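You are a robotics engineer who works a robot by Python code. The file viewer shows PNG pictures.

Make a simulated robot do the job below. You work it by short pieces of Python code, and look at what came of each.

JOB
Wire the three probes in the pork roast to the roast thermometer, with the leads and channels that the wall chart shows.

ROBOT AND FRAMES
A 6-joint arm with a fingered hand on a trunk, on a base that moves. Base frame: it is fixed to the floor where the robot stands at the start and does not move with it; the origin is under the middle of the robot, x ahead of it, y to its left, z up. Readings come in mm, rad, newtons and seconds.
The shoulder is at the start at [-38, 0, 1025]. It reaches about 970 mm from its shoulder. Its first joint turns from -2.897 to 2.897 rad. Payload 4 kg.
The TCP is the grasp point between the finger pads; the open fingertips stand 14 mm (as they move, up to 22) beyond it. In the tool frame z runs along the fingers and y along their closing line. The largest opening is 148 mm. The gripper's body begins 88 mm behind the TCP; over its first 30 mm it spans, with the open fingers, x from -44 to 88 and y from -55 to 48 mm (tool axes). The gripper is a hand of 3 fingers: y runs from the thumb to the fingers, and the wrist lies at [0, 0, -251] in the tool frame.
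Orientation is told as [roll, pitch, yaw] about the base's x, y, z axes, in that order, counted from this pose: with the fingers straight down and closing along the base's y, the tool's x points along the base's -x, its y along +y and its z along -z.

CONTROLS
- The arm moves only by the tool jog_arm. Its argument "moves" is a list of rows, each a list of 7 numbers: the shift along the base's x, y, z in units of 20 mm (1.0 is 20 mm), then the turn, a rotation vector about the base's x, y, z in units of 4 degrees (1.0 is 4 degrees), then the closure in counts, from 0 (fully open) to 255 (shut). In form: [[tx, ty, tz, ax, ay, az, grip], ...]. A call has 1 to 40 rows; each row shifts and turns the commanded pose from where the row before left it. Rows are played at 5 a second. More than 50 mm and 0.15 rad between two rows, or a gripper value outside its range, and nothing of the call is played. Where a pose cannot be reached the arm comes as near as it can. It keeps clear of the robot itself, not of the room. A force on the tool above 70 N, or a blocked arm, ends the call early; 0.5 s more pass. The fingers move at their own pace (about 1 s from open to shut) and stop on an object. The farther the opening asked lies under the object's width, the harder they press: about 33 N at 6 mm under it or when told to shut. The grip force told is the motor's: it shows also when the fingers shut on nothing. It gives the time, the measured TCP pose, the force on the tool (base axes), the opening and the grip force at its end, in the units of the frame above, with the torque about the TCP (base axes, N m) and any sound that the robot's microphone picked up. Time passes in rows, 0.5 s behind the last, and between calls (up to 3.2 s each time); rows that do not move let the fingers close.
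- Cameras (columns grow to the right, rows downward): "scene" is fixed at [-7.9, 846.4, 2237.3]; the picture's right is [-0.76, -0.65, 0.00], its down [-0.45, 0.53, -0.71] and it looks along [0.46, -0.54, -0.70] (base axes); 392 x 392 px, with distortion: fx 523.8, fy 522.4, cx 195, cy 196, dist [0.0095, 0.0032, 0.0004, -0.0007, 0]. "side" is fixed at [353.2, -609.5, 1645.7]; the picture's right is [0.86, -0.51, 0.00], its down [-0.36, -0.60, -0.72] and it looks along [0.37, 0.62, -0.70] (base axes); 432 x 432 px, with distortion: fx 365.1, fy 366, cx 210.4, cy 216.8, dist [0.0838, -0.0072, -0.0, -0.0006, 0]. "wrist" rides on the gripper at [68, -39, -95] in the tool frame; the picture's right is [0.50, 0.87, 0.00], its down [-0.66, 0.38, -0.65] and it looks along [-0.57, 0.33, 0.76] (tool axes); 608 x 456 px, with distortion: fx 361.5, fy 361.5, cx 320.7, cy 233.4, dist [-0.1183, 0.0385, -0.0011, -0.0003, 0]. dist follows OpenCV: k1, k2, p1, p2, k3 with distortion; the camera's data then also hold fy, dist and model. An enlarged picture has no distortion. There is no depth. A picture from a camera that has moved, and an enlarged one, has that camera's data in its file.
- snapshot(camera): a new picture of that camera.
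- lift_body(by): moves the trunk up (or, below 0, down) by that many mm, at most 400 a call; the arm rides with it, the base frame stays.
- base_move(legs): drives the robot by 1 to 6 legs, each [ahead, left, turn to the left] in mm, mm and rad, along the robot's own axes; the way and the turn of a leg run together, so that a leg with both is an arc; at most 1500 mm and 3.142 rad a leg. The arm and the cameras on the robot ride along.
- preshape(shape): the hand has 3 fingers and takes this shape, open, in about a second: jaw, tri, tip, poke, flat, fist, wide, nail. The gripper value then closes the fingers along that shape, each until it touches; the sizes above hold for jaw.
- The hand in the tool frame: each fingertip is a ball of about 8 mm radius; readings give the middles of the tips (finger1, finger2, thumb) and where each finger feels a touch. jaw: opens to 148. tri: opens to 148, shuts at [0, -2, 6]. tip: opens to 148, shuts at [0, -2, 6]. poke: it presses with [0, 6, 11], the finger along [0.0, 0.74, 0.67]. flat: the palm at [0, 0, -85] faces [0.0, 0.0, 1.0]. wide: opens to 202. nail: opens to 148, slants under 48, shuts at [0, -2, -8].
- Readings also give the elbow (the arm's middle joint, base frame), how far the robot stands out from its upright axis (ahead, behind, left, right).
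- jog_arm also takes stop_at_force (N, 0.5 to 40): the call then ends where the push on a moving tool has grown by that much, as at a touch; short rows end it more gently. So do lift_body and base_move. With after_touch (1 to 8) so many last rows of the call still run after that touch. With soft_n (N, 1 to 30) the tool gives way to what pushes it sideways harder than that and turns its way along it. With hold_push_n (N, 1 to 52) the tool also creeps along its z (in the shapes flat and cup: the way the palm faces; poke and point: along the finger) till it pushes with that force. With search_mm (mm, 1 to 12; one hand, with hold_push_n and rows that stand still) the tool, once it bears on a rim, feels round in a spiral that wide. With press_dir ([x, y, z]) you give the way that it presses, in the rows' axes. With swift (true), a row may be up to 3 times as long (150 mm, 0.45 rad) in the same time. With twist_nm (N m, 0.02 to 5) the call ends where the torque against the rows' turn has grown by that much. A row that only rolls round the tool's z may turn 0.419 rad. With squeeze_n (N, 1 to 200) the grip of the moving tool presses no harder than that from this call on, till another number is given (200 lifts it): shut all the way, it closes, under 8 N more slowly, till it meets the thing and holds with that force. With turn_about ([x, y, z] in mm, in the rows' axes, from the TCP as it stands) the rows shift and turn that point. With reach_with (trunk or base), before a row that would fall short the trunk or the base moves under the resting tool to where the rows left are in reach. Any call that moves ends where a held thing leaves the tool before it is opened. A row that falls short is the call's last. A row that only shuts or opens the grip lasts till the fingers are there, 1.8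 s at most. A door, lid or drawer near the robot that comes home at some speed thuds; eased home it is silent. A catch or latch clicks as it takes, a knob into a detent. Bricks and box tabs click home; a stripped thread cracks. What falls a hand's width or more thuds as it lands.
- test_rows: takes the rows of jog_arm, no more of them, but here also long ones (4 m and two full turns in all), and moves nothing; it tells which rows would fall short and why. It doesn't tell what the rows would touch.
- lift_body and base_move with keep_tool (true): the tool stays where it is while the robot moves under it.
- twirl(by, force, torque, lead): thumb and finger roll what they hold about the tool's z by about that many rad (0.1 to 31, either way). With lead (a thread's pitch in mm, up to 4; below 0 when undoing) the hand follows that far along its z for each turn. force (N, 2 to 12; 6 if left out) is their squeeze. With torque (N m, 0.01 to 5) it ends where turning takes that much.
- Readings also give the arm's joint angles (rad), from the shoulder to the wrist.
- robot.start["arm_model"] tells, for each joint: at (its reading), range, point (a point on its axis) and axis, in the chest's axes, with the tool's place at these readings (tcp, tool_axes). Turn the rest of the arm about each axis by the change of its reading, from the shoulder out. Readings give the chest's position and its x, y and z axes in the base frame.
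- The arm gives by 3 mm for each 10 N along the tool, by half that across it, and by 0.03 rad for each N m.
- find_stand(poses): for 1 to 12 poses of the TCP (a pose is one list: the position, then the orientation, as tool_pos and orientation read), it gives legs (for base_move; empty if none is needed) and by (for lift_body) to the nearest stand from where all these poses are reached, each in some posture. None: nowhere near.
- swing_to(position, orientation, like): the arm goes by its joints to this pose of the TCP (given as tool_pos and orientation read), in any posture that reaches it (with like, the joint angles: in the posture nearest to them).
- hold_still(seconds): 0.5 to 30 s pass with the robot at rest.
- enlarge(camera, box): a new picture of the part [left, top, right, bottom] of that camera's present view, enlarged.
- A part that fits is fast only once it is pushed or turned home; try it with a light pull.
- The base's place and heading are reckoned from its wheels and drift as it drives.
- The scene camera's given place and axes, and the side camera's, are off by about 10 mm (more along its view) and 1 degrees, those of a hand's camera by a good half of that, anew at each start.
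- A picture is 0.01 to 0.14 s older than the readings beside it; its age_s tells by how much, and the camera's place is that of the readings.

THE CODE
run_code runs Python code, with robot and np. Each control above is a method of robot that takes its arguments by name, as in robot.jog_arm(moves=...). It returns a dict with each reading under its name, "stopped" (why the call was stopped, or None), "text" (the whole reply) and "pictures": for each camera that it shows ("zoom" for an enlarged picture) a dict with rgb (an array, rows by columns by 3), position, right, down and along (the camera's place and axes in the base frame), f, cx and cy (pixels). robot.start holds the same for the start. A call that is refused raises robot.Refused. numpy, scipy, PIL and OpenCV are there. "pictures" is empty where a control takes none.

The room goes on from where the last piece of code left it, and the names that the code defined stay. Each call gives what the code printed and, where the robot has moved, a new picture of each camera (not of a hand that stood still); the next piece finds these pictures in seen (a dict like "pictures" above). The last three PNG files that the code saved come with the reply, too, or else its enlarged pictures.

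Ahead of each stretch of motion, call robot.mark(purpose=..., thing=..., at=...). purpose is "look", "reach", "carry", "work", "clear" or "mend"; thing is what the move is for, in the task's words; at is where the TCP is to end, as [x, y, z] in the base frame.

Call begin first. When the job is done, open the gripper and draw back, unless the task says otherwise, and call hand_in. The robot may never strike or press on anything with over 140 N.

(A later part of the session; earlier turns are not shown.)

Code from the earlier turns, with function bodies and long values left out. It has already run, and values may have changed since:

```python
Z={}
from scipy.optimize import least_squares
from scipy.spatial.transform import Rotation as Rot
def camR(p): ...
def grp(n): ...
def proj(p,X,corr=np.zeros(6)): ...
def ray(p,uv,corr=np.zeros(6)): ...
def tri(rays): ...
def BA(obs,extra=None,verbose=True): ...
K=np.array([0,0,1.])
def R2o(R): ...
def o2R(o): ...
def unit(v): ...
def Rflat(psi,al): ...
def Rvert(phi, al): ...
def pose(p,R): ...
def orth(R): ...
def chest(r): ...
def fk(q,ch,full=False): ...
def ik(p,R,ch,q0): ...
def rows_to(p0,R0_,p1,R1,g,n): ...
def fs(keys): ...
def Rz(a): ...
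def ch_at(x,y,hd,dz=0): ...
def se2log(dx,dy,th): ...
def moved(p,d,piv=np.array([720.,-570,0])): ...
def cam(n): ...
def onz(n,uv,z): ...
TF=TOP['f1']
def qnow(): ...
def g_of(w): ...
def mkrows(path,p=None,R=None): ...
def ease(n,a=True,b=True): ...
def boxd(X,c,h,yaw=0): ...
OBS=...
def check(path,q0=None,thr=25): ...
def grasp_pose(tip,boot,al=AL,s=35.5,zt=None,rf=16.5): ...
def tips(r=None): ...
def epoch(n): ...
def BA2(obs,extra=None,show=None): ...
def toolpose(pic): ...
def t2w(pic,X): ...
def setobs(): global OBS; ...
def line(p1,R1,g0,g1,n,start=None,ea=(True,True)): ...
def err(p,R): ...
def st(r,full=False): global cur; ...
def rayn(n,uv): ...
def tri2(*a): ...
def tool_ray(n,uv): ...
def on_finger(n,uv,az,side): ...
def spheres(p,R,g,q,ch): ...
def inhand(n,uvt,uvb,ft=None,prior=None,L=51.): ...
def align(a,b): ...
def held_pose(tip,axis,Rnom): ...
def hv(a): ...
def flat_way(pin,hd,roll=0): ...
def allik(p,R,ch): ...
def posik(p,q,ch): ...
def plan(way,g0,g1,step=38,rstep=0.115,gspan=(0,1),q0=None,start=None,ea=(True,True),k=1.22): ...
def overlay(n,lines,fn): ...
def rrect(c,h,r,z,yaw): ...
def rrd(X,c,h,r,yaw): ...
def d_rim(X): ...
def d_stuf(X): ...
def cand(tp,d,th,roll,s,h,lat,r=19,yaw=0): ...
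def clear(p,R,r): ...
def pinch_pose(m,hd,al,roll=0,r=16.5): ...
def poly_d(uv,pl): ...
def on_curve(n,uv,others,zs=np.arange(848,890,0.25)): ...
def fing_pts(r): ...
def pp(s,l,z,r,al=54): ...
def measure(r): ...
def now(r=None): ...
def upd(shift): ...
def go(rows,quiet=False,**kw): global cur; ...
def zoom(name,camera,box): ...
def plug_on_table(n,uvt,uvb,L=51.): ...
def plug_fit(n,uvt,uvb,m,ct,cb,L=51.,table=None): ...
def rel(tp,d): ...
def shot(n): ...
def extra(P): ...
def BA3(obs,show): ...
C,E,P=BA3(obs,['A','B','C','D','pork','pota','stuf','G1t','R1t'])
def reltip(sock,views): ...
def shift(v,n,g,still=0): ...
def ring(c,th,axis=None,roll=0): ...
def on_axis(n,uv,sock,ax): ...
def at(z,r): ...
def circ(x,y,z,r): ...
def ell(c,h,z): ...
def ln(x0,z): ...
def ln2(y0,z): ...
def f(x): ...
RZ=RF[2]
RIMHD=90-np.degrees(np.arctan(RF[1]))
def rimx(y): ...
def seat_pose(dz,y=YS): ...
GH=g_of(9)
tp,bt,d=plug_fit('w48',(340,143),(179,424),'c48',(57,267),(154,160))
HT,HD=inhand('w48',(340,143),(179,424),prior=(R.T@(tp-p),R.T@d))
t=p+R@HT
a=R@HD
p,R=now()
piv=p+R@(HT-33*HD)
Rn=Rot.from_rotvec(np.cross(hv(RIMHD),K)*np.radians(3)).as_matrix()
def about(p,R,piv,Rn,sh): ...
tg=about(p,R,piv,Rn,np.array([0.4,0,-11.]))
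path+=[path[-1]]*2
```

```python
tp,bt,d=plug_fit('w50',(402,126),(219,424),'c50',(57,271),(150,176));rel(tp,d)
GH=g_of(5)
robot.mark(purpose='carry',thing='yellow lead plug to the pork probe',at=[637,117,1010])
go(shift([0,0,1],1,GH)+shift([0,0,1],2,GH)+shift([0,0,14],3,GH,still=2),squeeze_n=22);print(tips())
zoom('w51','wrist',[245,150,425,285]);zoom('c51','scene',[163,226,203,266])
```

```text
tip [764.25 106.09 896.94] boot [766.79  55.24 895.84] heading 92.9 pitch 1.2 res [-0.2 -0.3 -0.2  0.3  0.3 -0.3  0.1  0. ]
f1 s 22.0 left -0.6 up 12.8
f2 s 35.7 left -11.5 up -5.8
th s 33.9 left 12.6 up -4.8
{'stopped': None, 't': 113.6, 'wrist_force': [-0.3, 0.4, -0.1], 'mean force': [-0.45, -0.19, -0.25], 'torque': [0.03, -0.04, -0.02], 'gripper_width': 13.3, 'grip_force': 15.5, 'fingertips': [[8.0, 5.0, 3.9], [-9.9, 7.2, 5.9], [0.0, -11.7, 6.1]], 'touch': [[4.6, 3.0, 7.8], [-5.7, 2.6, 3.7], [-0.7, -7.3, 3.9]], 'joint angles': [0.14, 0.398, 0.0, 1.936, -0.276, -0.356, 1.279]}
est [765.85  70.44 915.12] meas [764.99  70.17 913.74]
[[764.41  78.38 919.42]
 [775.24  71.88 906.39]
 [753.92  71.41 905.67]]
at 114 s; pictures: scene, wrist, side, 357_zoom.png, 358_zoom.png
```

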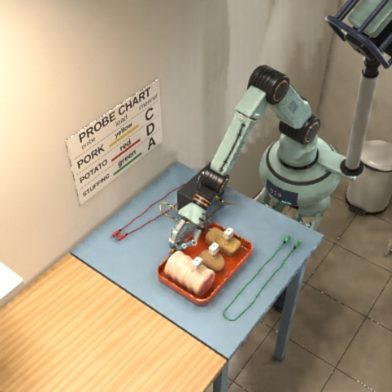

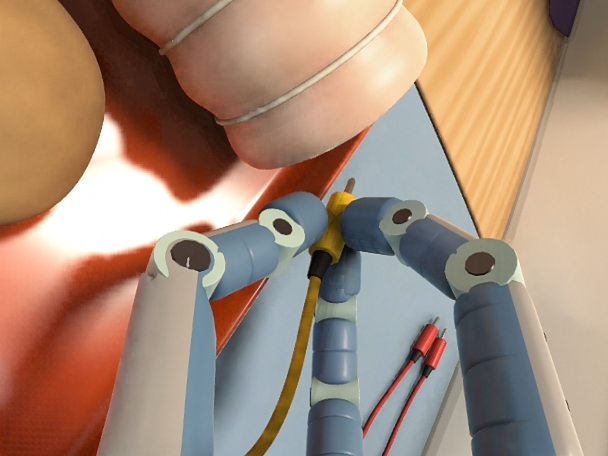

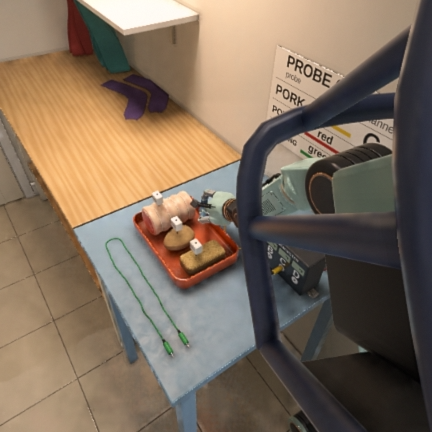

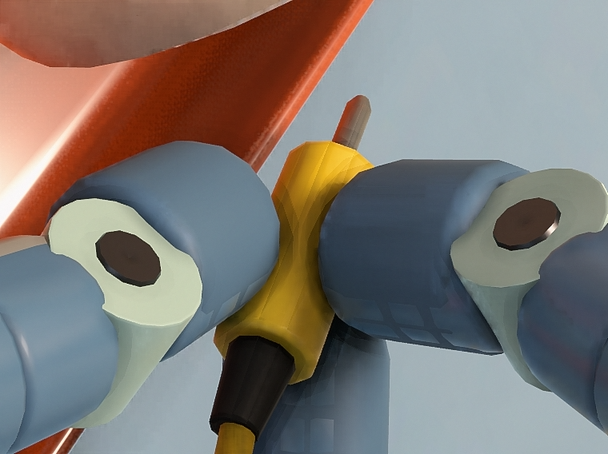

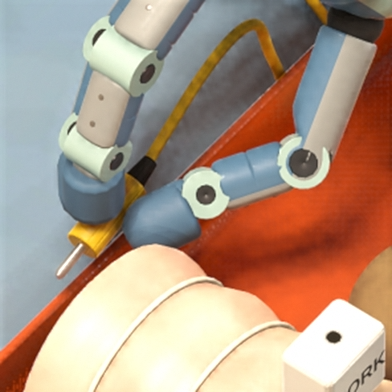

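```python
def inhand3(n,uvt,uvb,prior=None,L=51.):
    ft=np.array(cur['fingertips']);(o,v),(_,w)=tool_ray(n,uvt),tool_ray(n,uvb)
    def f(x):
        t,b=o+v*x[0],o+w*x[1];d=unit(t-b);ds=np.array([np.linalg.norm(np.cross(k-t,d)) for k in ft])
        r=[(np.linalg.norm(t-b)-L)/0.5]+list((ds-ds.mean())/0.8)
        if prior is not None: r+=list((t-prior[0])/1.2)+list((d-prior[1])/0.03)
        return r
    s=least_squares(f,[150,125]);t,b=o+v*s.x[0],o+w*s.x[1];d=unit(t-b)
    print('res',s.fun[:4],'tip',t,'virt axis',TF@d,'theta',np.degrees(np.arccos(d[2])).round(1),'s',[round(float((t-k)@d),1) for k in ft],'dist',[round(float(np.linalg.norm(np.cross(k-t,d))),1) for k in ft]);return t,d
tp,bt,d=plug_fit('w51',(361,98),(235,430),'c51',(58,275),(150,162));rel(tp,d)
p,R=now();inhand3('w51',(361,98),(235,430));HT,HD=inhand3('w51',(361,98),(235,430),prior=(R.T@(tp-p),R.T@d))
ch=chest(cur);print(qnow())
for ph in(-180,-160,-135,-110,-90,-60,-30):
    pz=held_pose(P['pork']+K*12,-K,Rvert(ph,68)@TF);pz2=held_pose(P['pork']+K*35,-K,Rvert(ph,68)@TF)
    print(ph,allik(*pz,ch),'| high',len(allik(*pz2,ch)))
```

```text
tip [763.51 104.2  905.04] boot [766.26  54.56 916.26] heading 93.2 pitch -12.7 res [-0.1  0.6  0.9 -0.5 -1.1  0.2 -0.6  0. ]
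f1 s 28.4 left 0.5 up 8.3
f2 s 32.4 left -9.9 up -5.9
th s 31.6 left 11.4 up -6.5
res [ 0.02 -0.43 -0.08  0.5 ] tip [ 9.93  4.12 34.76] virt axis [-0.06 -0.39  0.92] theta 23.0 s [29.0, 33.4, 32.2] dist [10.8, 11.1, 11.5]
res [-0.17 -0.71  0.38  0.34] tip [10.11  3.98 34.4 ] virt axis [-0.06 -0.38  0.92] theta 22.9 s [28.7, 33.1, 31.9] dist [10.5, 11.4, 11.4]
[ 0.14  0.4   1.94 -0.28 -0.36  1.28]
-180 [] | high 0
-160 [] | high 0
-135 [array([-0.2 ,  0.69,  0.73, -0.35,  1.29, -1.01]), array([-0.2 ,  0.69,  0.73,  2.79, -1.29,  2.13])] | high 2
-110 [array([-0.14,  0.57,  0.94, -0.19,  1.08, -1.5 ])] | high 1
-90 [array([-0.08,  0.55,  0.99, -0.01,  1.02, -1.96])] | high 1
-60 [array([ 0.01,  0.61,  0.86,  0.25,  1.16, -2.63])] | high 1
-30 [] | high 0
at 114 s; pictures: none, as the robot has not moved
```

```python
PH=-130
RV=Rvert(PH,67)@TF
tg=held_pose(P['pork']+K*14,-K,RV)
p,R=now()
way=[(p+np.array([-8,6,60.]),None),(np.array([700,98,1040.]),None),(tg[0]+K*12+[12,0,0],None),(*tg,1)]
path=plan(way,GH,GH,step=24,rstep=0.11);check(path);rows=mkrows(path);t=robot.test_rows(moves=rows)['text'];print(t)
print(min(min(boxd(p_+R_@HT,*OBS[o]) for o in('pork','p_pork','p_pota')) for p_,R_,g in path))
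for p_,R_,g in path[::3]:
    a=R_@HD;print((p_+R_@HT).round(),np.degrees([np.arctan2(a[1],a[0]),np.arcsin(a[2])]).round())
```

```text
[[ 0.14  0.4   1.93 -0.29 -0.36  1.29]
 [ 0.09  0.3   1.77 -0.3   0.08  0.64]
 [-0.06  0.37  1.33 -0.32  0.72 -0.32]
 [-0.16  0.57  0.91 -0.33  1.12 -0.91]
 [-0.19  0.66  0.78 -0.33  1.24 -1.1 ]]
rows 30 ikerr 0.0 max dq [0.02 0.03 0.07 0.01 0.06 0.09] minJ6 -0.36 end q [-0.19  0.66  0.78 -0.33  1.24 -1.1 ]
{('fing', 'pork'): (12, 0), ('fing', 'tray'): (12, 0), ('fing', 'potato'): (16, 0)}
every row is in reach
fingertips at the last pose, as now bent (base frame): [[628.0, 109.0, 1027.0], [630.0, 127.0, 1033.0], [647.0, 113.0, 1032.0]]
13.999999999999886
[764. 105. 907.] [ 94. -13.]
[761. 105. 924.] [ 98. -16.]
[756. 106. 946.] [103. -23.]
[748. 107. 965.] [107. -31.]
[733. 109. 984.] [112. -41.]
[ 714.  112. 1001.] [116. -50.]
[ 694.  115. 1009.] [120. -61.]
[ 671.  119. 1011.] [123. -71.]
[ 650.  122. 1012.] [125. -81.]
[ 640.  119. 1005.] [126. -88.]
at 114 s; pictures: scene, wrist, side
```

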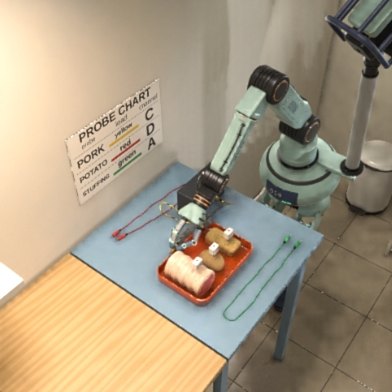

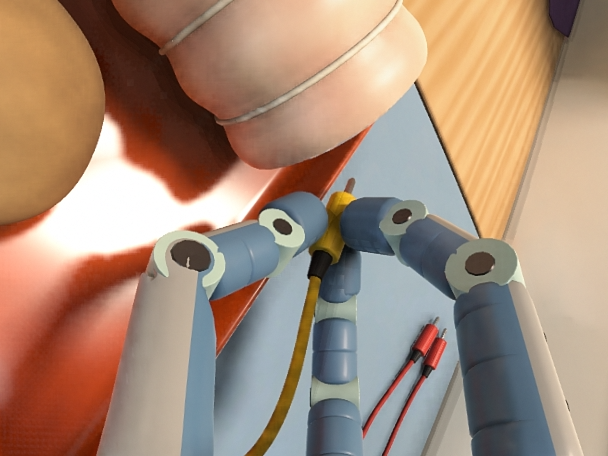

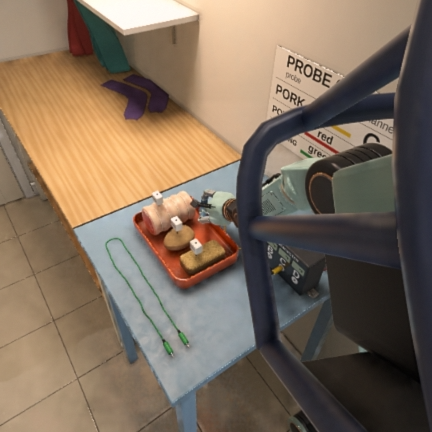

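```python
go(rows);err(*path[-1][:2])
zoom('w52','wrist',[265,130,425,250]);zoom('c52','scene',[178,235,218,275]);zoom('s52','side',[135,165,185,215])
p,R=now();print(proj(cam('w52'),np.array([P['pork'],p+R@HT,p+R@(HT+14*HD)]),C['wrist']))
```

```text
{'stopped': None, 't': 120.1, 'wrist_force': [1.1, -0.5, 0.0], 'torque': [0.04, -0.01, 0.02], 'gripper_width': 12.0, 'grip_force': 15.7, 'fingertips': [[7.6, 6.0, 2.3], [-8.9, 7.2, 5.2], [0.0, -11.7, 6.1]], 'touch': [[4.7, 2.6, 6.2], [-5.5, 3.9, 4.6], [-0.3, -6.5, 4.6]], 'joint angles': [-0.185, 0.656, 0.0, 0.78, -0.325, 1.244, -1.093]}
est [ 635.34  114.43 1035.24] meas [ 635.83  114.08 1034.1 ]
pose err [ 0.23 -0.16 -0.54] [-0.07  0.36 -0.12]
[[358.16 110.03]
 [329.85 186.76]
 [360.5  106.01]]
at 120 s; pictures: scene, wrist, side, 364_zoom.png, 365_zoom.png, 366_zoom.png
```

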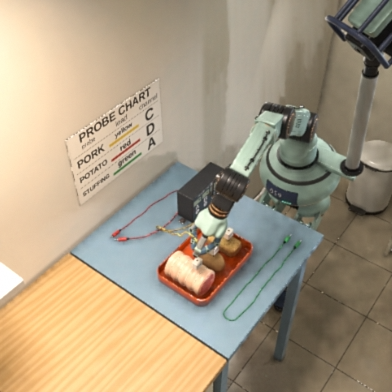

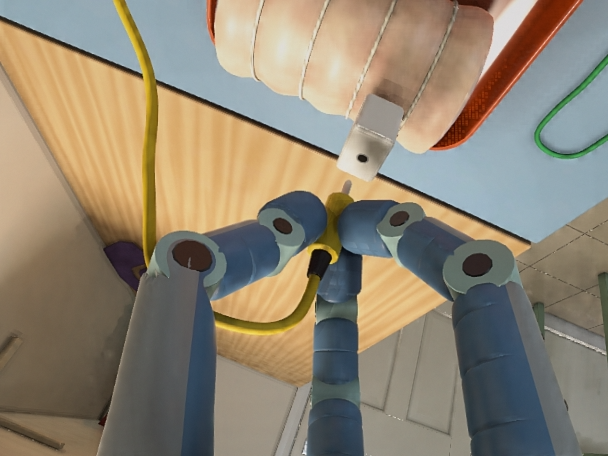

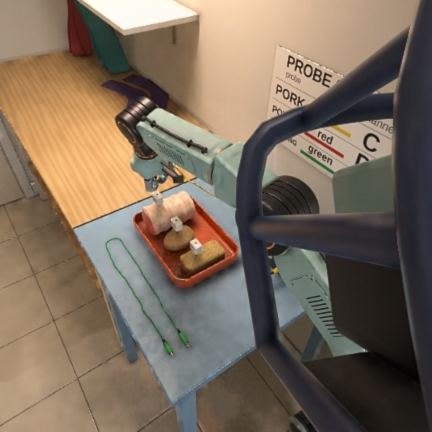

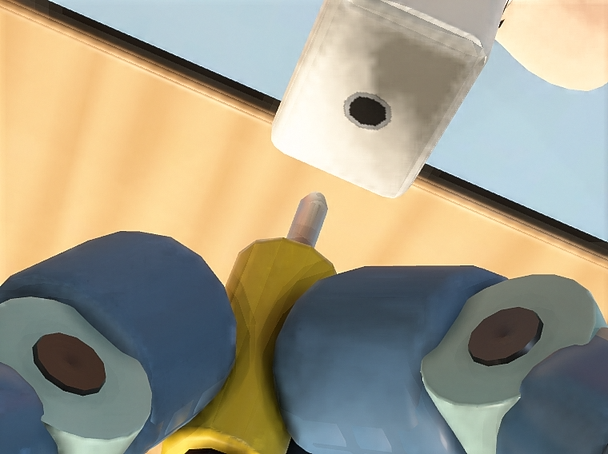

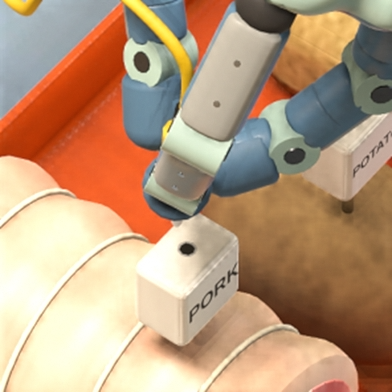

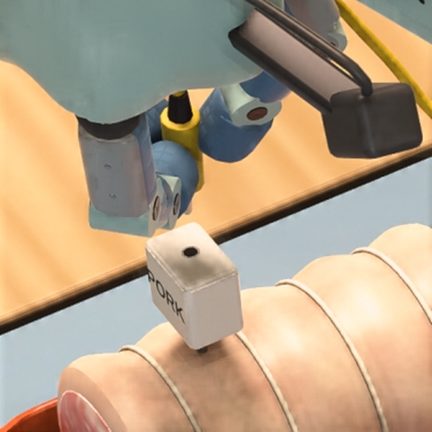

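```python
import inspect
print(now())
print(HT,HD)
```

```text
(array([ 635.34,  114.43, 1035.24]), array([[-0.15, -0.97,  0.2 ],
       [-0.92,  0.21,  0.33],
       [-0.36, -0.13, -0.92]]))
[10.11  3.98 34.4 ] [0.36 0.14 0.92]
at 120 s; pictures: none, as the robot has not moved
```

```python
print({k:v for k,v in cur.items() if k not in ('pictures','text')})
zoom('w53','wrist',[240,180,400,300])
from PIL import Image
Image.fromarray(Z['w53']['rgb']).save('w53.png')
Image.fromarray(Z['c52']['rgb']).save('c52.png')
Image.fromarray(Z['s52']['rgb']).save('s52.png')
print(Z['w53']['rgb'].shape)
print(proj(cam('w53'),P['pork'],C['w'] if 'w' in C else C[grp('w53')]))
```

```text
{'stopped': None, 't': 120.1, 'tool_pos': [635.7, 113.5, 1033.7], 'orientation': [-0.144, -0.369, 1.407], 'wrist_force': [1.1, -0.5, 0.0], 'torque': [0.04, -0.01, 0.02], 'gripper_width': 12.0, 'grip_force': 15.7, 'shape': 'tip', 'fingertips': [[7.6, 6.0, 2.3], [-8.9, 7.2, 5.2], [0.0, -11.7, 6.1]], 'touch': [[4.7, 2.6, 6.2], [-5.5, 3.9, 4.6], [-0.3, -6.5, 4.6]], 'joint angles': [-0.185, 0.656, 0.0, 0.78, -0.325, 1.244, -1.093], 'elbow': [664.9, -308.1, 1246.2], "joints allow a turn about the tool's z of": [4.014, -1.92], 'trunk travel left (down, up)': [-175.0, 142.0], 'robot x, y, heading': [721.7, -566.3, 1.616], 'stands out': [727.0, 313.0, 359.0, 260.0], 'chest position': [725.8, -633.7, 1031.2], 'chest axes': [[-0.0463, 0.9812, -0.1875], [-0.9989, -0.0472, 0.0], [-0.0089, 0.1873, 0.9823]]}
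(454, 608, 3)
[455.   -82.33]
at 120 s; pictures: w53.png, c52.png, s52.png
```

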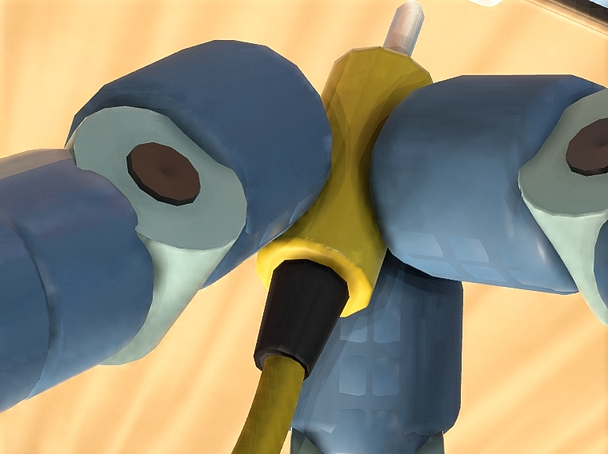

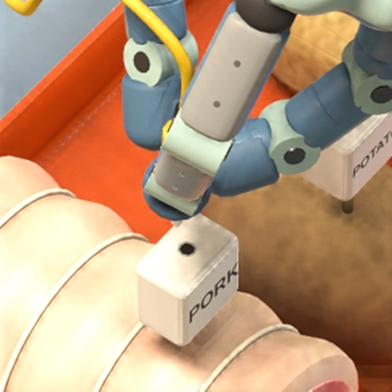

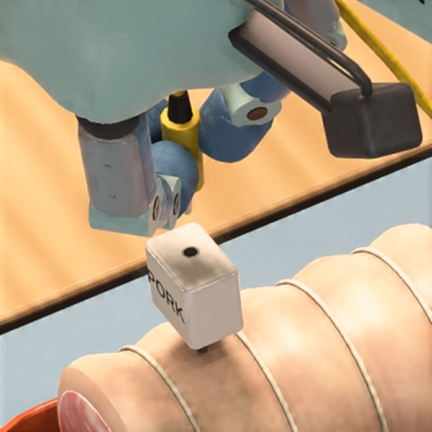

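```python
zoom('w54','wrist',[250,140,450,290])
Image.fromarray(Z['w54']['rgb']).save('w54.png')
print(proj(cam('w54'),P['pork'],C[grp('w54')]))
p,R=now()
print(proj(cam('w54'),p+R@HT,C[grp('w54')]),proj(cam('w54'),p+R@(HT-51*HD),C[grp('w54')]))
print(C)
```

```text
[331.17  58.52]
[308.59 119.72] [195.68 417.23]
{'wrist': array([ -3.59,  -6.53, -12.1 ,  -0.  ,  -0.01,  -0.01]), 'side': array([ 1.16,  0.54, -7.53, -0.01,  0.01, -0.01]), 'scene': array([ 0.99,  9.59,  2.09, -0.01, -0.  , -0.  ])}
at 120 s; pictures: w54.png
```

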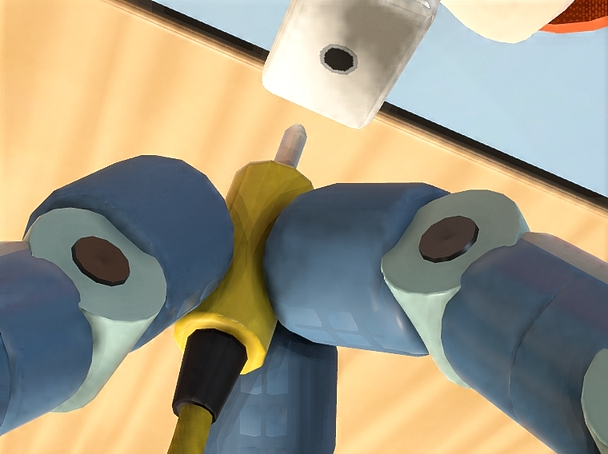

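```python
t1,d1=inhand3('w54',(298,126),(196,409),prior=(HT,HD))
t2,d2=inhand3('w54',(298,126),(196,409))
p,R=now()
for t,d in((t1,d1),(t2,d2)): print(p+R@t-P['pork'],R@d)
X=reltip(P['pork'],[('w54',(298,126),(339,60)),('c52',(178,223),(187,249)),('s52',(189,211),(191,252))])
X=reltip(P['pork'],[('w54',(298,126),(339,60)),('c52',(178,223),(187,249))])
X=reltip(P['pork'],[('w54',(298,126),(339,60)),('s52',(189,211),(191,252))])
```

```text
res [-1.19  0.65  0.03 -0.68] tip [ 8.2   3.4  34.83] virt axis [-0.03 -0.33  0.94] theta 19.6 s [30.5, 32.5, 31.7] dist [11.7, 11.2, 10.7]
res [-0.01  0.63  0.08 -0.7 ] tip [ 7.95  3.59 35.32] virt axis [-0.02 -0.32  0.95] theta 19.0 s [31.0, 32.8, 32.2] dist [11.7, 11.3, 10.7]
[ 0.95  1.57 13.81] [ 0.    0.06 -1.  ]
[ 0.91  2.   13.42] [ 0.    0.08 -1.  ]
tip-socket [ 1.99  2.33 13.7 ] res [0.16, 0.31, 0.6]
tip-socket [ 1.98  2.26 13.52] res [0.08, 0.23]
tip-socket [ 2.06  2.23 13.83] res [0.18, 0.55]
at 120 s; pictures: none, as the robot has not moved
```

```python
HT,HD=(t1+t2)/2,unit(d1+d2)
p,R=now()
off=(p+R@HT)-(P['pork']+np.array([2.0,2.3,13.7]))
SK=P['pork']+off;print(off)
p1,R1=held_pose(SK+K*3.5,-K,R)
robot.mark(purpose='carry',thing='yellow plug to the pork probe',at=[float(a) for a in p1-K*17])
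path=line(p1,R1,GH,GH,3)
check(path)
r=go(mkrows(path))
zoom('w55','wrist',[270,160,390,250]);zoom('c55','scene',Z['c52'].get('box',None) or [0,0,1,1]) if False else None
Image.fromarray(Z['w55']['rgb']).save('w55.png')
def zbox(camera,X,half):
    pic=seen[camera] if camera!='wrist' else cur['pictures']['wrist']
    u,v=proj(pic,X,C[camera]);H,W=pic['rgb'].shape[:2]
    hv_=half*H/W
    u=float(np.clip(u,half,W-half));v=float(np.clip(v,hv_,H-hv_))
    return [int(round(u-half)),int(round(v-hv_)),int(round(u+half)),int(round(v+hv_))]
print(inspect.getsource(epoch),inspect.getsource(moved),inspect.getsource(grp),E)
```

```text
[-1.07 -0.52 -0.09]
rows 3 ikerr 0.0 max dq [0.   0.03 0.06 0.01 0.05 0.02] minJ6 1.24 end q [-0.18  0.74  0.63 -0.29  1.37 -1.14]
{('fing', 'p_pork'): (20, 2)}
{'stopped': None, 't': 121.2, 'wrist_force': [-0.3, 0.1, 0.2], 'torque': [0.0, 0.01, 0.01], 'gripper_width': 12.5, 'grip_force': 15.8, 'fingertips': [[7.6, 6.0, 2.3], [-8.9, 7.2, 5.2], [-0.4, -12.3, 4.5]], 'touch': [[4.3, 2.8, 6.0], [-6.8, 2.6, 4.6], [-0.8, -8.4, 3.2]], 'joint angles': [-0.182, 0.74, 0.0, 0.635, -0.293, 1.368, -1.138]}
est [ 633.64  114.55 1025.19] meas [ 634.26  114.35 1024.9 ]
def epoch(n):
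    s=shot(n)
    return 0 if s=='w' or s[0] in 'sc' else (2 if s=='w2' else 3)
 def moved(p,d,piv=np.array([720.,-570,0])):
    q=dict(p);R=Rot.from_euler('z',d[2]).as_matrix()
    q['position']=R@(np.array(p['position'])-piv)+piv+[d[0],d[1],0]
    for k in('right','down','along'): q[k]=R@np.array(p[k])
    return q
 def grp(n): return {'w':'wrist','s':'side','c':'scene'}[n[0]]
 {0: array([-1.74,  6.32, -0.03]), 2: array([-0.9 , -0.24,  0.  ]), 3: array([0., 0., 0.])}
at 121 s; pictures: scene, wrist, side, w55.png
```

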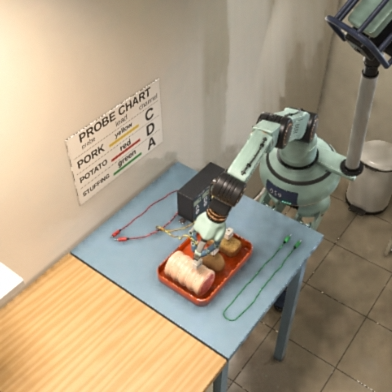

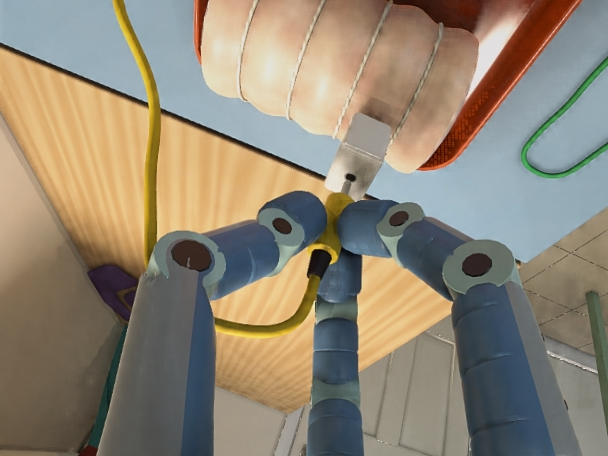

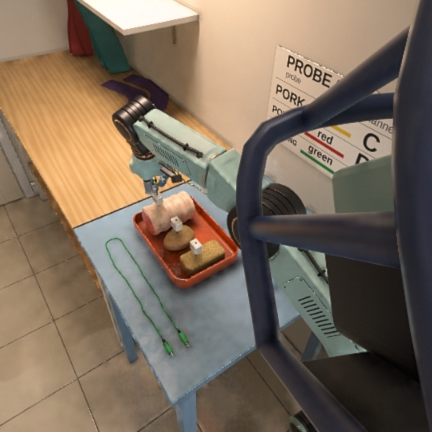

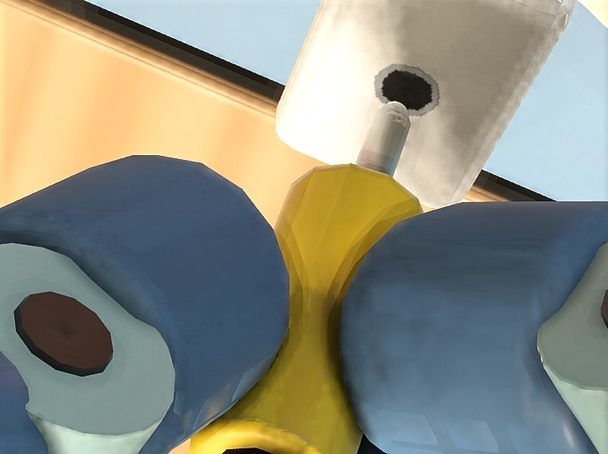

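```python
def zbox(camera,X,half):
    if camera=='wrist':
        pic=cur['pictures']['wrist'];u,v=proj(pic,X,C['wrist'])
    else:
        pic=seen[camera];u,v=proj(moved(pic,E[0]),X,C[camera])
    H,W=pic['rgb'].shape[:2];h2=half*H/W
    u=float(np.clip(u,half,W-half));v=float(np.clip(v,h2,H-h2))
    return [int(round(u-half)),int(round(v-h2)),int(round(u+half)),int(round(v+h2))]
def look(tag,X,wh=80,cams='wcs',ch=16,sh=18,Xw=None):
    for c,nm,h in (('w','wrist',wh),('c','scene',ch),('s','side',sh)):
        if c in cams:
            n=c+tag;zoom(n,nm,zbox(nm,X if (Xw is None or c!='w') else Xw,h));Image.fromarray(Z[n]['rgb']).save(n+'.png')
look('56',P['pork']+K*10,wh=90,Xw=P['pork']+K*25)
p,R=now()
for c in 'wcs': print(c,proj(cam(c+'56'),np.array([P['pork'],p+R@HT,p+R@(HT-51*HD)]),C[grp(c)]).round(0).tolist())
```

```text
w [[341.0, 86.0], [342.0, 102.0], [228.0, 420.0]]
c [[197.0, 226.0], [202.0, 218.0], [202.0, 85.0]]
s [[217.0, 254.0], [214.0, 246.0], [192.0, 71.0]]
at 121 s; pictures: w56.png, c56.png, s56.png
```

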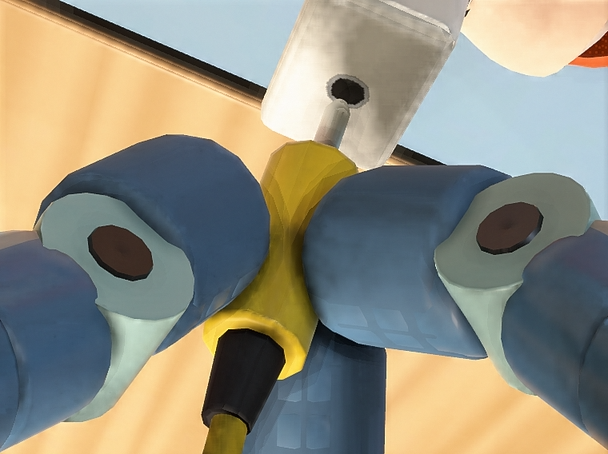

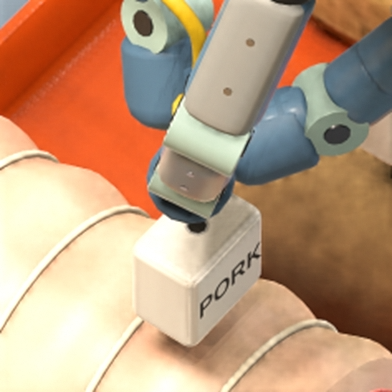

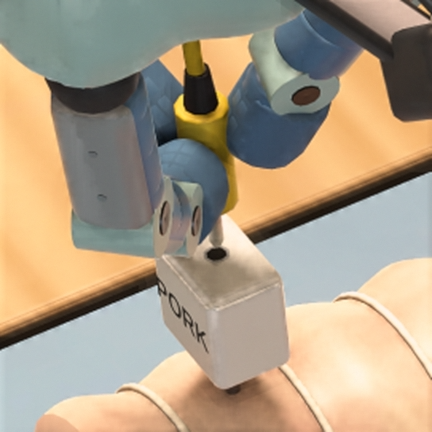

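```python
t1,d1=inhand3('w56',(338,102),(226,418),prior=(HT,HD))
p,R=now();print(p+R@t1-SK,R@d1)
X=reltip(P['pork'],[('w56',(338,102),(348,90)),('s56',(218,247),(216,254))])
```

```text
res [-0.22  0.79  0.09 -0.87] tip [ 7.64  3.09 35.25] virt axis [-0.02 -0.32  0.95] theta 18.6 s [30.8, 32.6, 33.7] dist [12.0, 11.5, 10.7]
[0.69 0.25 3.41] [ 0.    0.01 -1.  ]
tip-socket [0.66 0.5  2.08] res [0.18, 0.55]
at 121 s; pictures: none, as the robot has not moved
```

```python
HT,HD=t1,d1
p,R=now()
robot.mark(purpose='work',thing='press the yellow plug into the pork probe',at=[float(a) for a in p-K*17])
rows=shift([-0.65,-0.4,-1.5],1,GH)+shift([0,0,-20],7,GH)
r=go(rows,stop_at_force=20)
print(r['text'][:400])
look('57',P['pork']+K*10,wh=90,Xw=P['pork']+K*15)
```

```text
{'stopped': None, 't': 123.3, 'wrist_force': [0.0, -2.0, 8.2], 'torque': [-0.05, -0.02, -0.03], 'gripper_width': 13.0, 'grip_force': 22.1, 'fingertips': [[6.8, 6.6, 3.1], [-8.9, 7.2, 5.2], [0.3, -11.7, 5.2]], 'touch': [[3.9, 1.7, 6.5], [-6.7, 3.1, 4.6], [-1.1, -7.8, 4.1]], 'joint angles': [-0.182, 0.73, 0.0, 0.703, -0.298, 1.309, -1.119], 'heard': 'snap'}
est [ 632.93  114.05 1004.81] meas [ 632.72  113.72 1008.56]
t: 123.3
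tool_pos: [632.5, 112.9, 1009.4]
orientation: [-0.151, -0.301, 1.409]
wrist_force: [0.0, -2.0, 8.2]
torque: [-0.05, -0.02, -0.03]
gripper_width: 13.0
grip_force: 22.1
shape: tip
fingertips: [[6.8, 6.6, 3.1], [-8.9, 7.2, 5.2], [0.3, -11.7, 5.2]]
touch: [[3.9, 1.7, 6.5], [-6.7, 3.1, 4.6], [-1.1, -7.8, 4.1]]
joint angles: [-0.182, 0.73, 0.0, 0.703, -0.298, 1.309, -1.119]
elbow: [658.7, -291.
at 123 s; pictures: scene, wrist, side, w57.png, c57.png, s57.png
```

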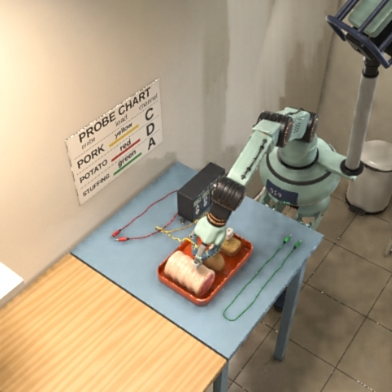

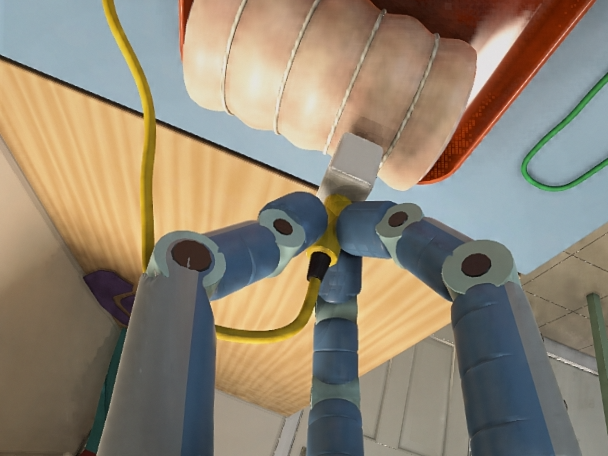

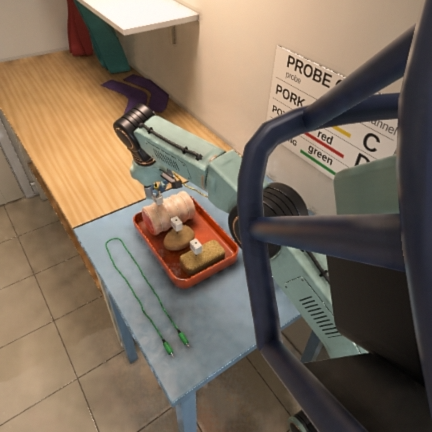

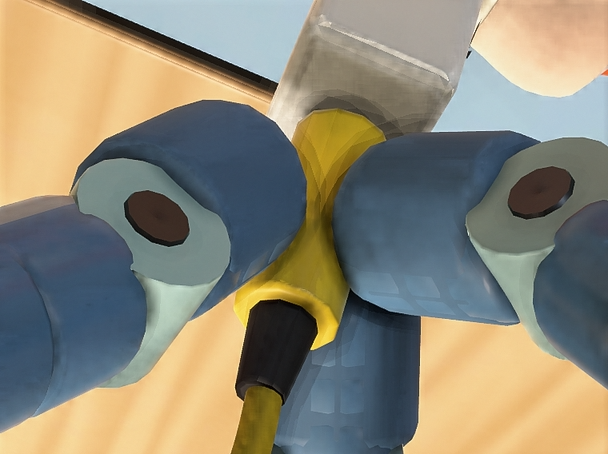

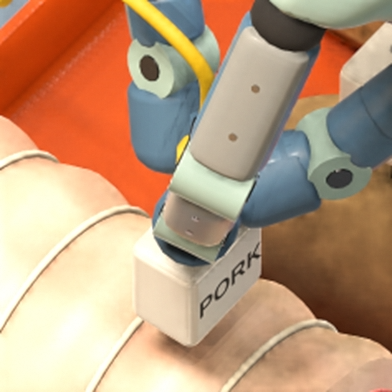

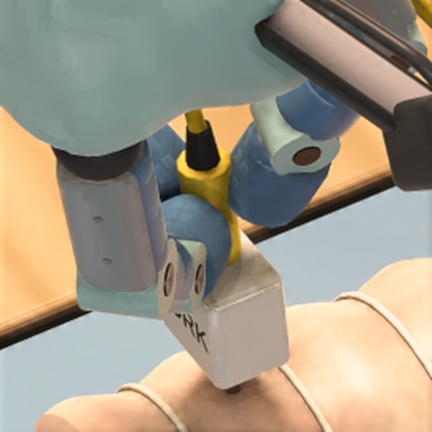

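```python
p,R=now()
robot.mark(purpose='work',thing='light pull on the yellow plug in the pork probe',at=[float(a) for a in p+K*5])
r=go(shift([0,0.3,5.2],2,GH,still=2))
zoom('c58','scene',[100,200,160,260]);Image.fromarray(Z['c58']['rgb']).resize((784,784),Image.BICUBIC).save('c58.png')
zoom('c59','scene',[100,150,230,280]);Image.fromarray(Z['c59']['rgb']).resize((784,784),Image.BICUBIC).save('c59.png')
look('58',P['pork']+K*10,wh=90,cams='w',Xw=P['pork']+K*15)
```

```text
{'stopped': None, 't': 124.6, 'wrist_force': [-0.1, -0.5, 1.0], 'mean force': [0.9, -1.19, 0.25], 'torque': [0.02, -0.01, 0.02], 'gripper_width': 12.3, 'grip_force': 15.7, 'fingertips': [[6.8, 6.6, 3.1], [-10.2, 7.0, 5.5], [-0.3, -13.1, 5.3]], 'touch': [[3.8, 1.8, 4.6], [-6.2, 2.8, 3.8], [-0.7, -8.1, 5.1]], 'joint angles': [-0.182, 0.735, 0.0, 0.691, -0.297, 1.319, -1.121]}
est [ 632.66  114.09 1009.57] meas [ 631.64  113.1  1007.88]
at 125 s; pictures: scene, wrist, side, c58.png, c59.png, w58.png
```

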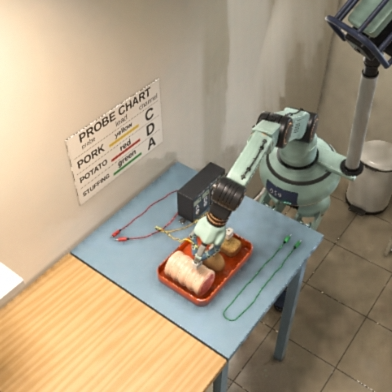

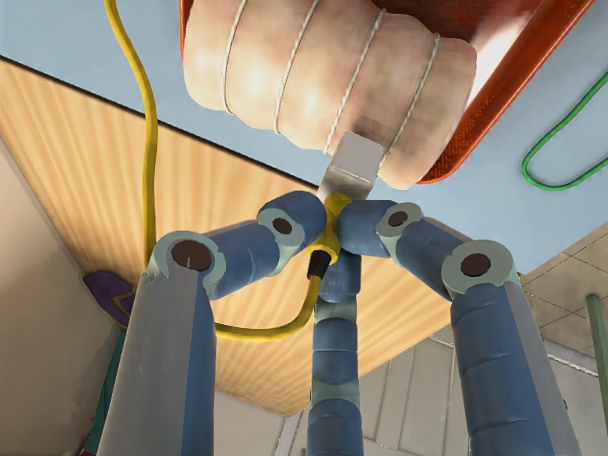

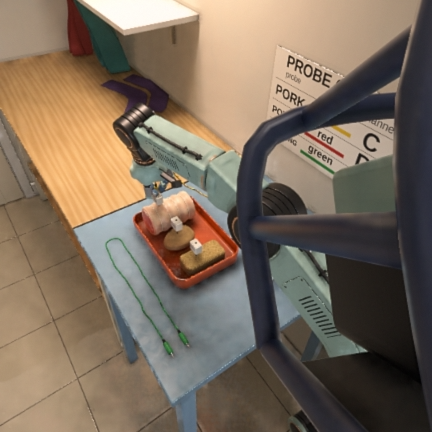

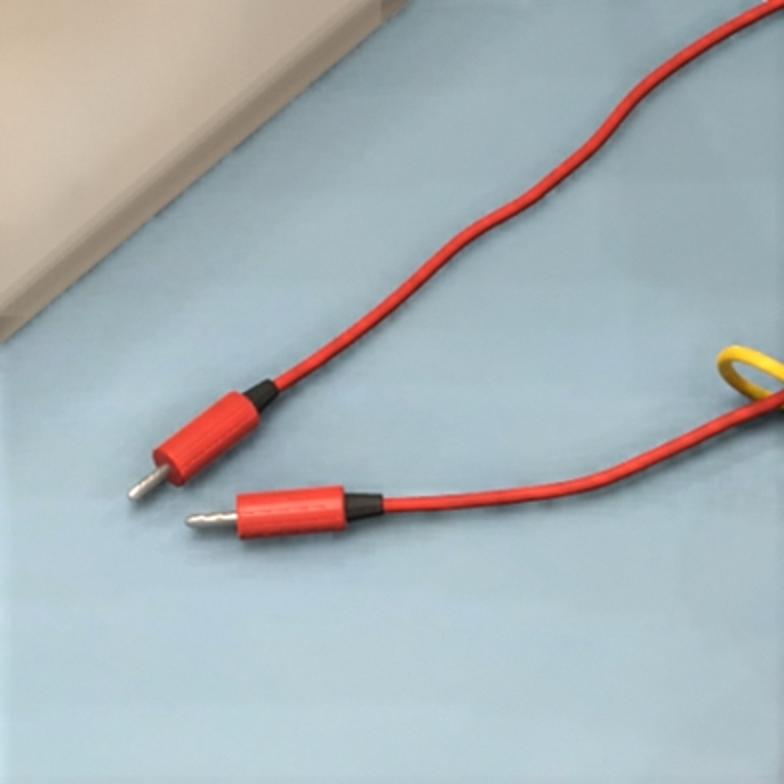

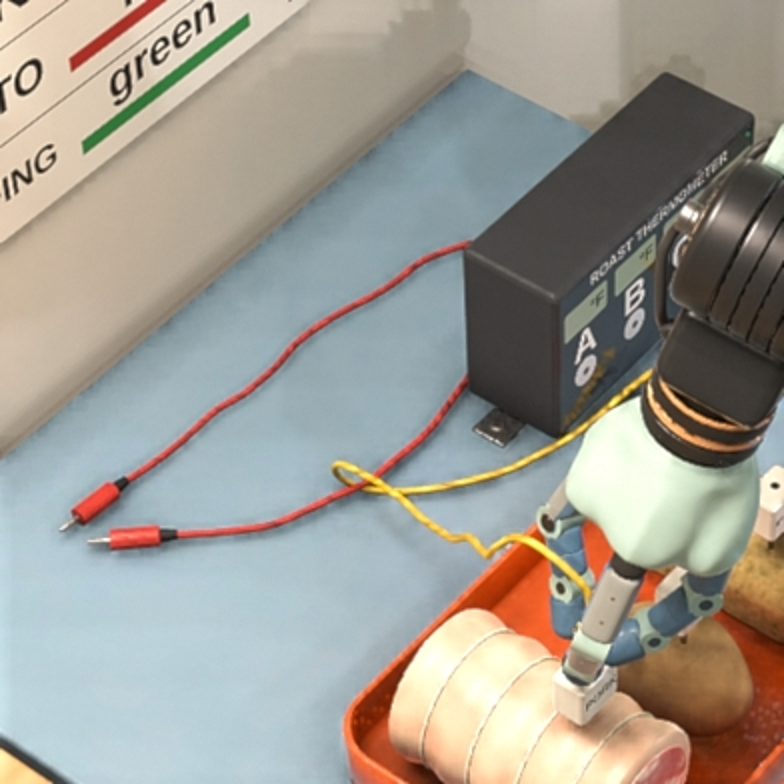

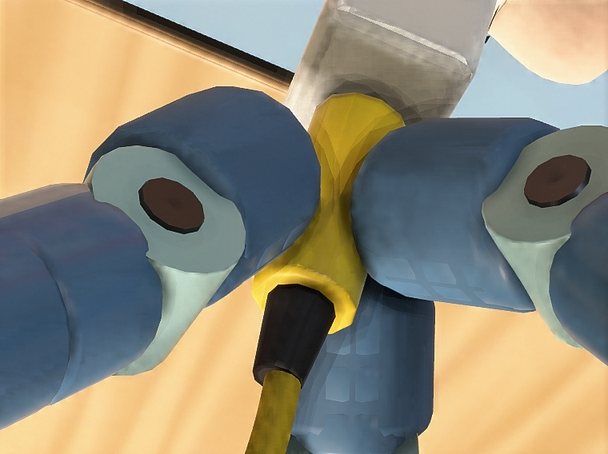

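```python
r=go(shift([0,0,1.8],1,GH,still=2))
zoom('c60','scene',[148,216,188,256]);Image.fromarray(Z['c60']['rgb']).resize((784,784),Image.BICUBIC).save('c60.png')
zoom('s60','side',[150,150,250,250]);Image.fromarray(Z['s60']['rgb']).resize((864,864),Image.BICUBIC).save('s60.png')
for nm,uv in dict(R1t=(187,521),R1b=(384,504),R2t=(130,497),R2b=(276,386)).items(): print(nm,onz('c58',np.array(uv)/2,857))
for uv in [(600,480),(784,398)]: print(onz('c58',np.array(uv)/2,853))
for uv in [(360,485),(420,440),(465,385),(470,245),(300,340),(335,467),(400,492),(500,470),(650,380)]: print(uv,onz('c59',np.array(uv)/2,853))
```

```text
{'stopped': None, 't': 125.7, 'wrist_force': [1.4, -1.0, -4.5], 'mean force': [0.36, -0.54, -4.38], 'torque': [-0.04, 0.07, 0.02], 'gripper_width': 12.8, 'grip_force': 21.8, 'fingertips': [[6.8, 6.6, 3.1], [-9.0, 7.4, 5.5], [-0.2, -12.2, 5.0]], 'touch': [[3.2, 2.5, 6.7], [-5.2, 3.7, 3.1], [-0.4, -8.5, 4.0]], 'joint angles': [-0.182, 0.735, 0.0, 0.688, -0.295, 1.323, -1.122]}
est [ 632.48  113.92 1010.75] meas [ 631.76  113.22 1008.18]
R1t [976.26 147.68 857.  ]
R1b [940.11 110.93 857.  ]
R2t [993.85 151.28 857.  ]
R2b [991.47  99.3  857.  ]
[904.11  66.73 853.  ]
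[885.45  14.54 853.  ]
(360, 485) [886.47  15.36 853.  ]
(420, 440) [882.48 -33.1  853.  ]
(465, 385) [890.64 -83.5  853.  ]
(470, 245) [ 965.96 -176.76  853.  ]
(300, 340) [992.75 -49.03 853.  ]
(335, 467) [907.13  14.12 853.  ]
(400, 492) [864.86   4.82 853.  ]
(500, 470) [830.74 -44.64 853.  ]
(650, 380) [ 807.1 -156.3  853. ]
at 126 s; pictures: scene, wrist, side, c60.png, s60.png
```

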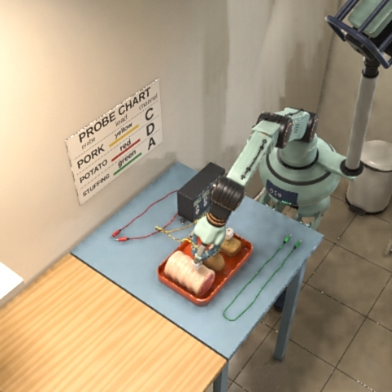

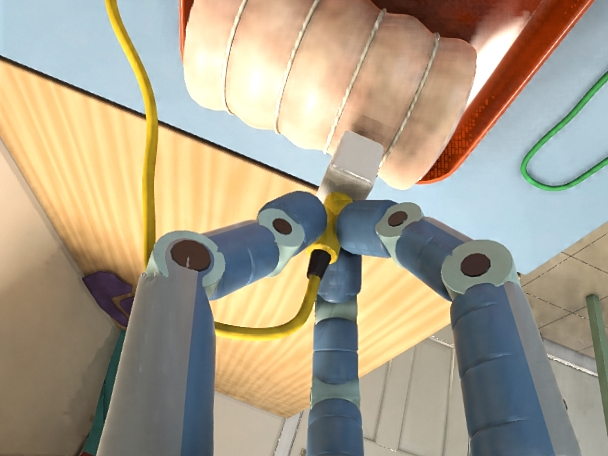

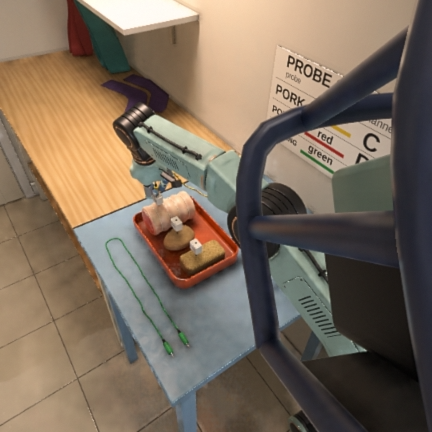

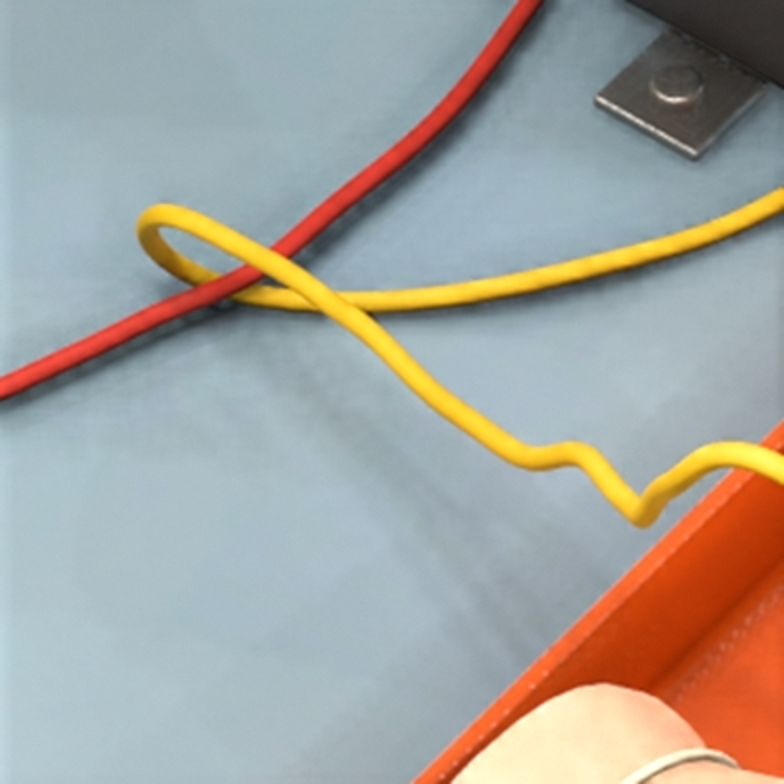

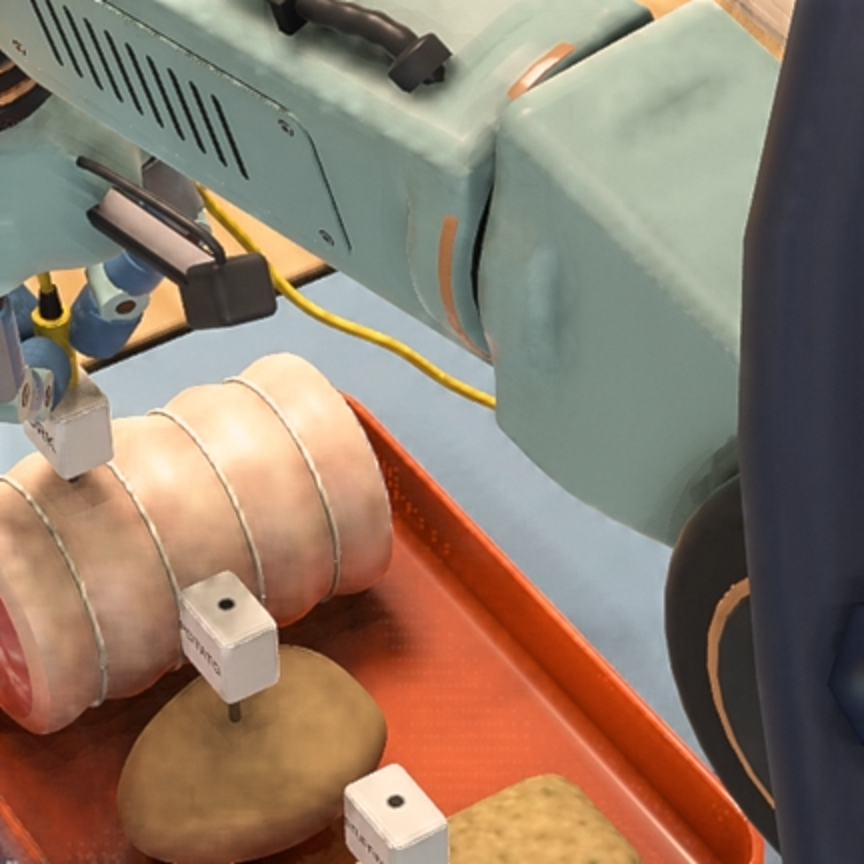

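```python
zoom('w60','wrist',[0,0,608,456]);zoom('c61','scene',[155,205,225,275])
Image.fromarray(Z['c61']['rgb']).resize((784,784),Image.BICUBIC).save('c61.png');Image.fromarray(Z['w60']['rgb']).save('w60.png')
def dens(pts,n=25):
    pts=np.array(pts,float);return np.vstack([np.linspace(a,b,n,endpoint=False) for a,b in zip(pts[:-1],pts[1:])]+[pts[-1:]])
def curve3(n,pts,m,qts):
    Q=[rayn(m,q) for q in dens(qts)];out=[]
    for uv in pts:
        o,v=rayn(n,uv);best=[]
        for o2,v2 in Q:
            nn=unit(np.cross(v,v2));best.append(abs((o2-o)@nn))
        i=int(np.argmin(best));X=tri([(o,v),Q[i]]);print(np.round(uv),X.round(0),round(best[i],1),i);out.append(X)
    return np.array(out)
cy=np.array([(150,225),(330,300),(440,400),(530,460),(580,455),(640,515),(700,455),(784,470),(830,520)])/2
sy=np.array([(200,190),(240,235),(280,285),(330,320),(400,350),(450,380),(495,400)])/2
Y3=curve3('s60',sy,'c60',cy)
print(OBS)
```

```text
[100.  95.] [ 691.  118. 1040.] 0.0 143
[120. 118.] [ 700.  111. 1023.] 0.0 135
[140. 142.] [ 705.   95. 1012.] 0.2 154
[165. 160.] [723.  95. 989.] 0.2 119
[200. 175.] [742.  84. 975.] 0.1 99
[225. 190.] [758.  79. 959.] 0.3 74
[248. 200.] [772.  73. 949.] 0.1 64
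{'thermo': (array([ 857.9 , -182.44,  908.  ]), array([35., 99., 59.]), 1.7), 'wall': (array([1172.,    0., 1200.]), array([100., 900., 900.]), 1.2), 'table': (array([745.,   0., 801.]), array([320., 320.,  50.]), 1.5), 'pork': (array([668., 117., 897.]), array([66., 43., 44.]), 0), 'tray': (array([672.,  36., 870.]), array([ 97., 145.,  18.]), 1.6), 'food': (array([675., -63., 876.]), array([57., 29., 23.]), 1.5), 'p_pork': (array([636.82, 117.49, 960.87]), array([11., 11., 25.]), 0), 'p_pota': (array([644.23,  24.89, 935.87]), array([11., 11., 25.]), 0), 'p_stuf': (array([651.5 , -63.69, 925.84]), array([11., 11., 25.]), 0), 'potato': (array([652.,  24., 880.]), array([48., 31., 28.]), 0)}
at 126 s; pictures: c61.png, w60.png
```

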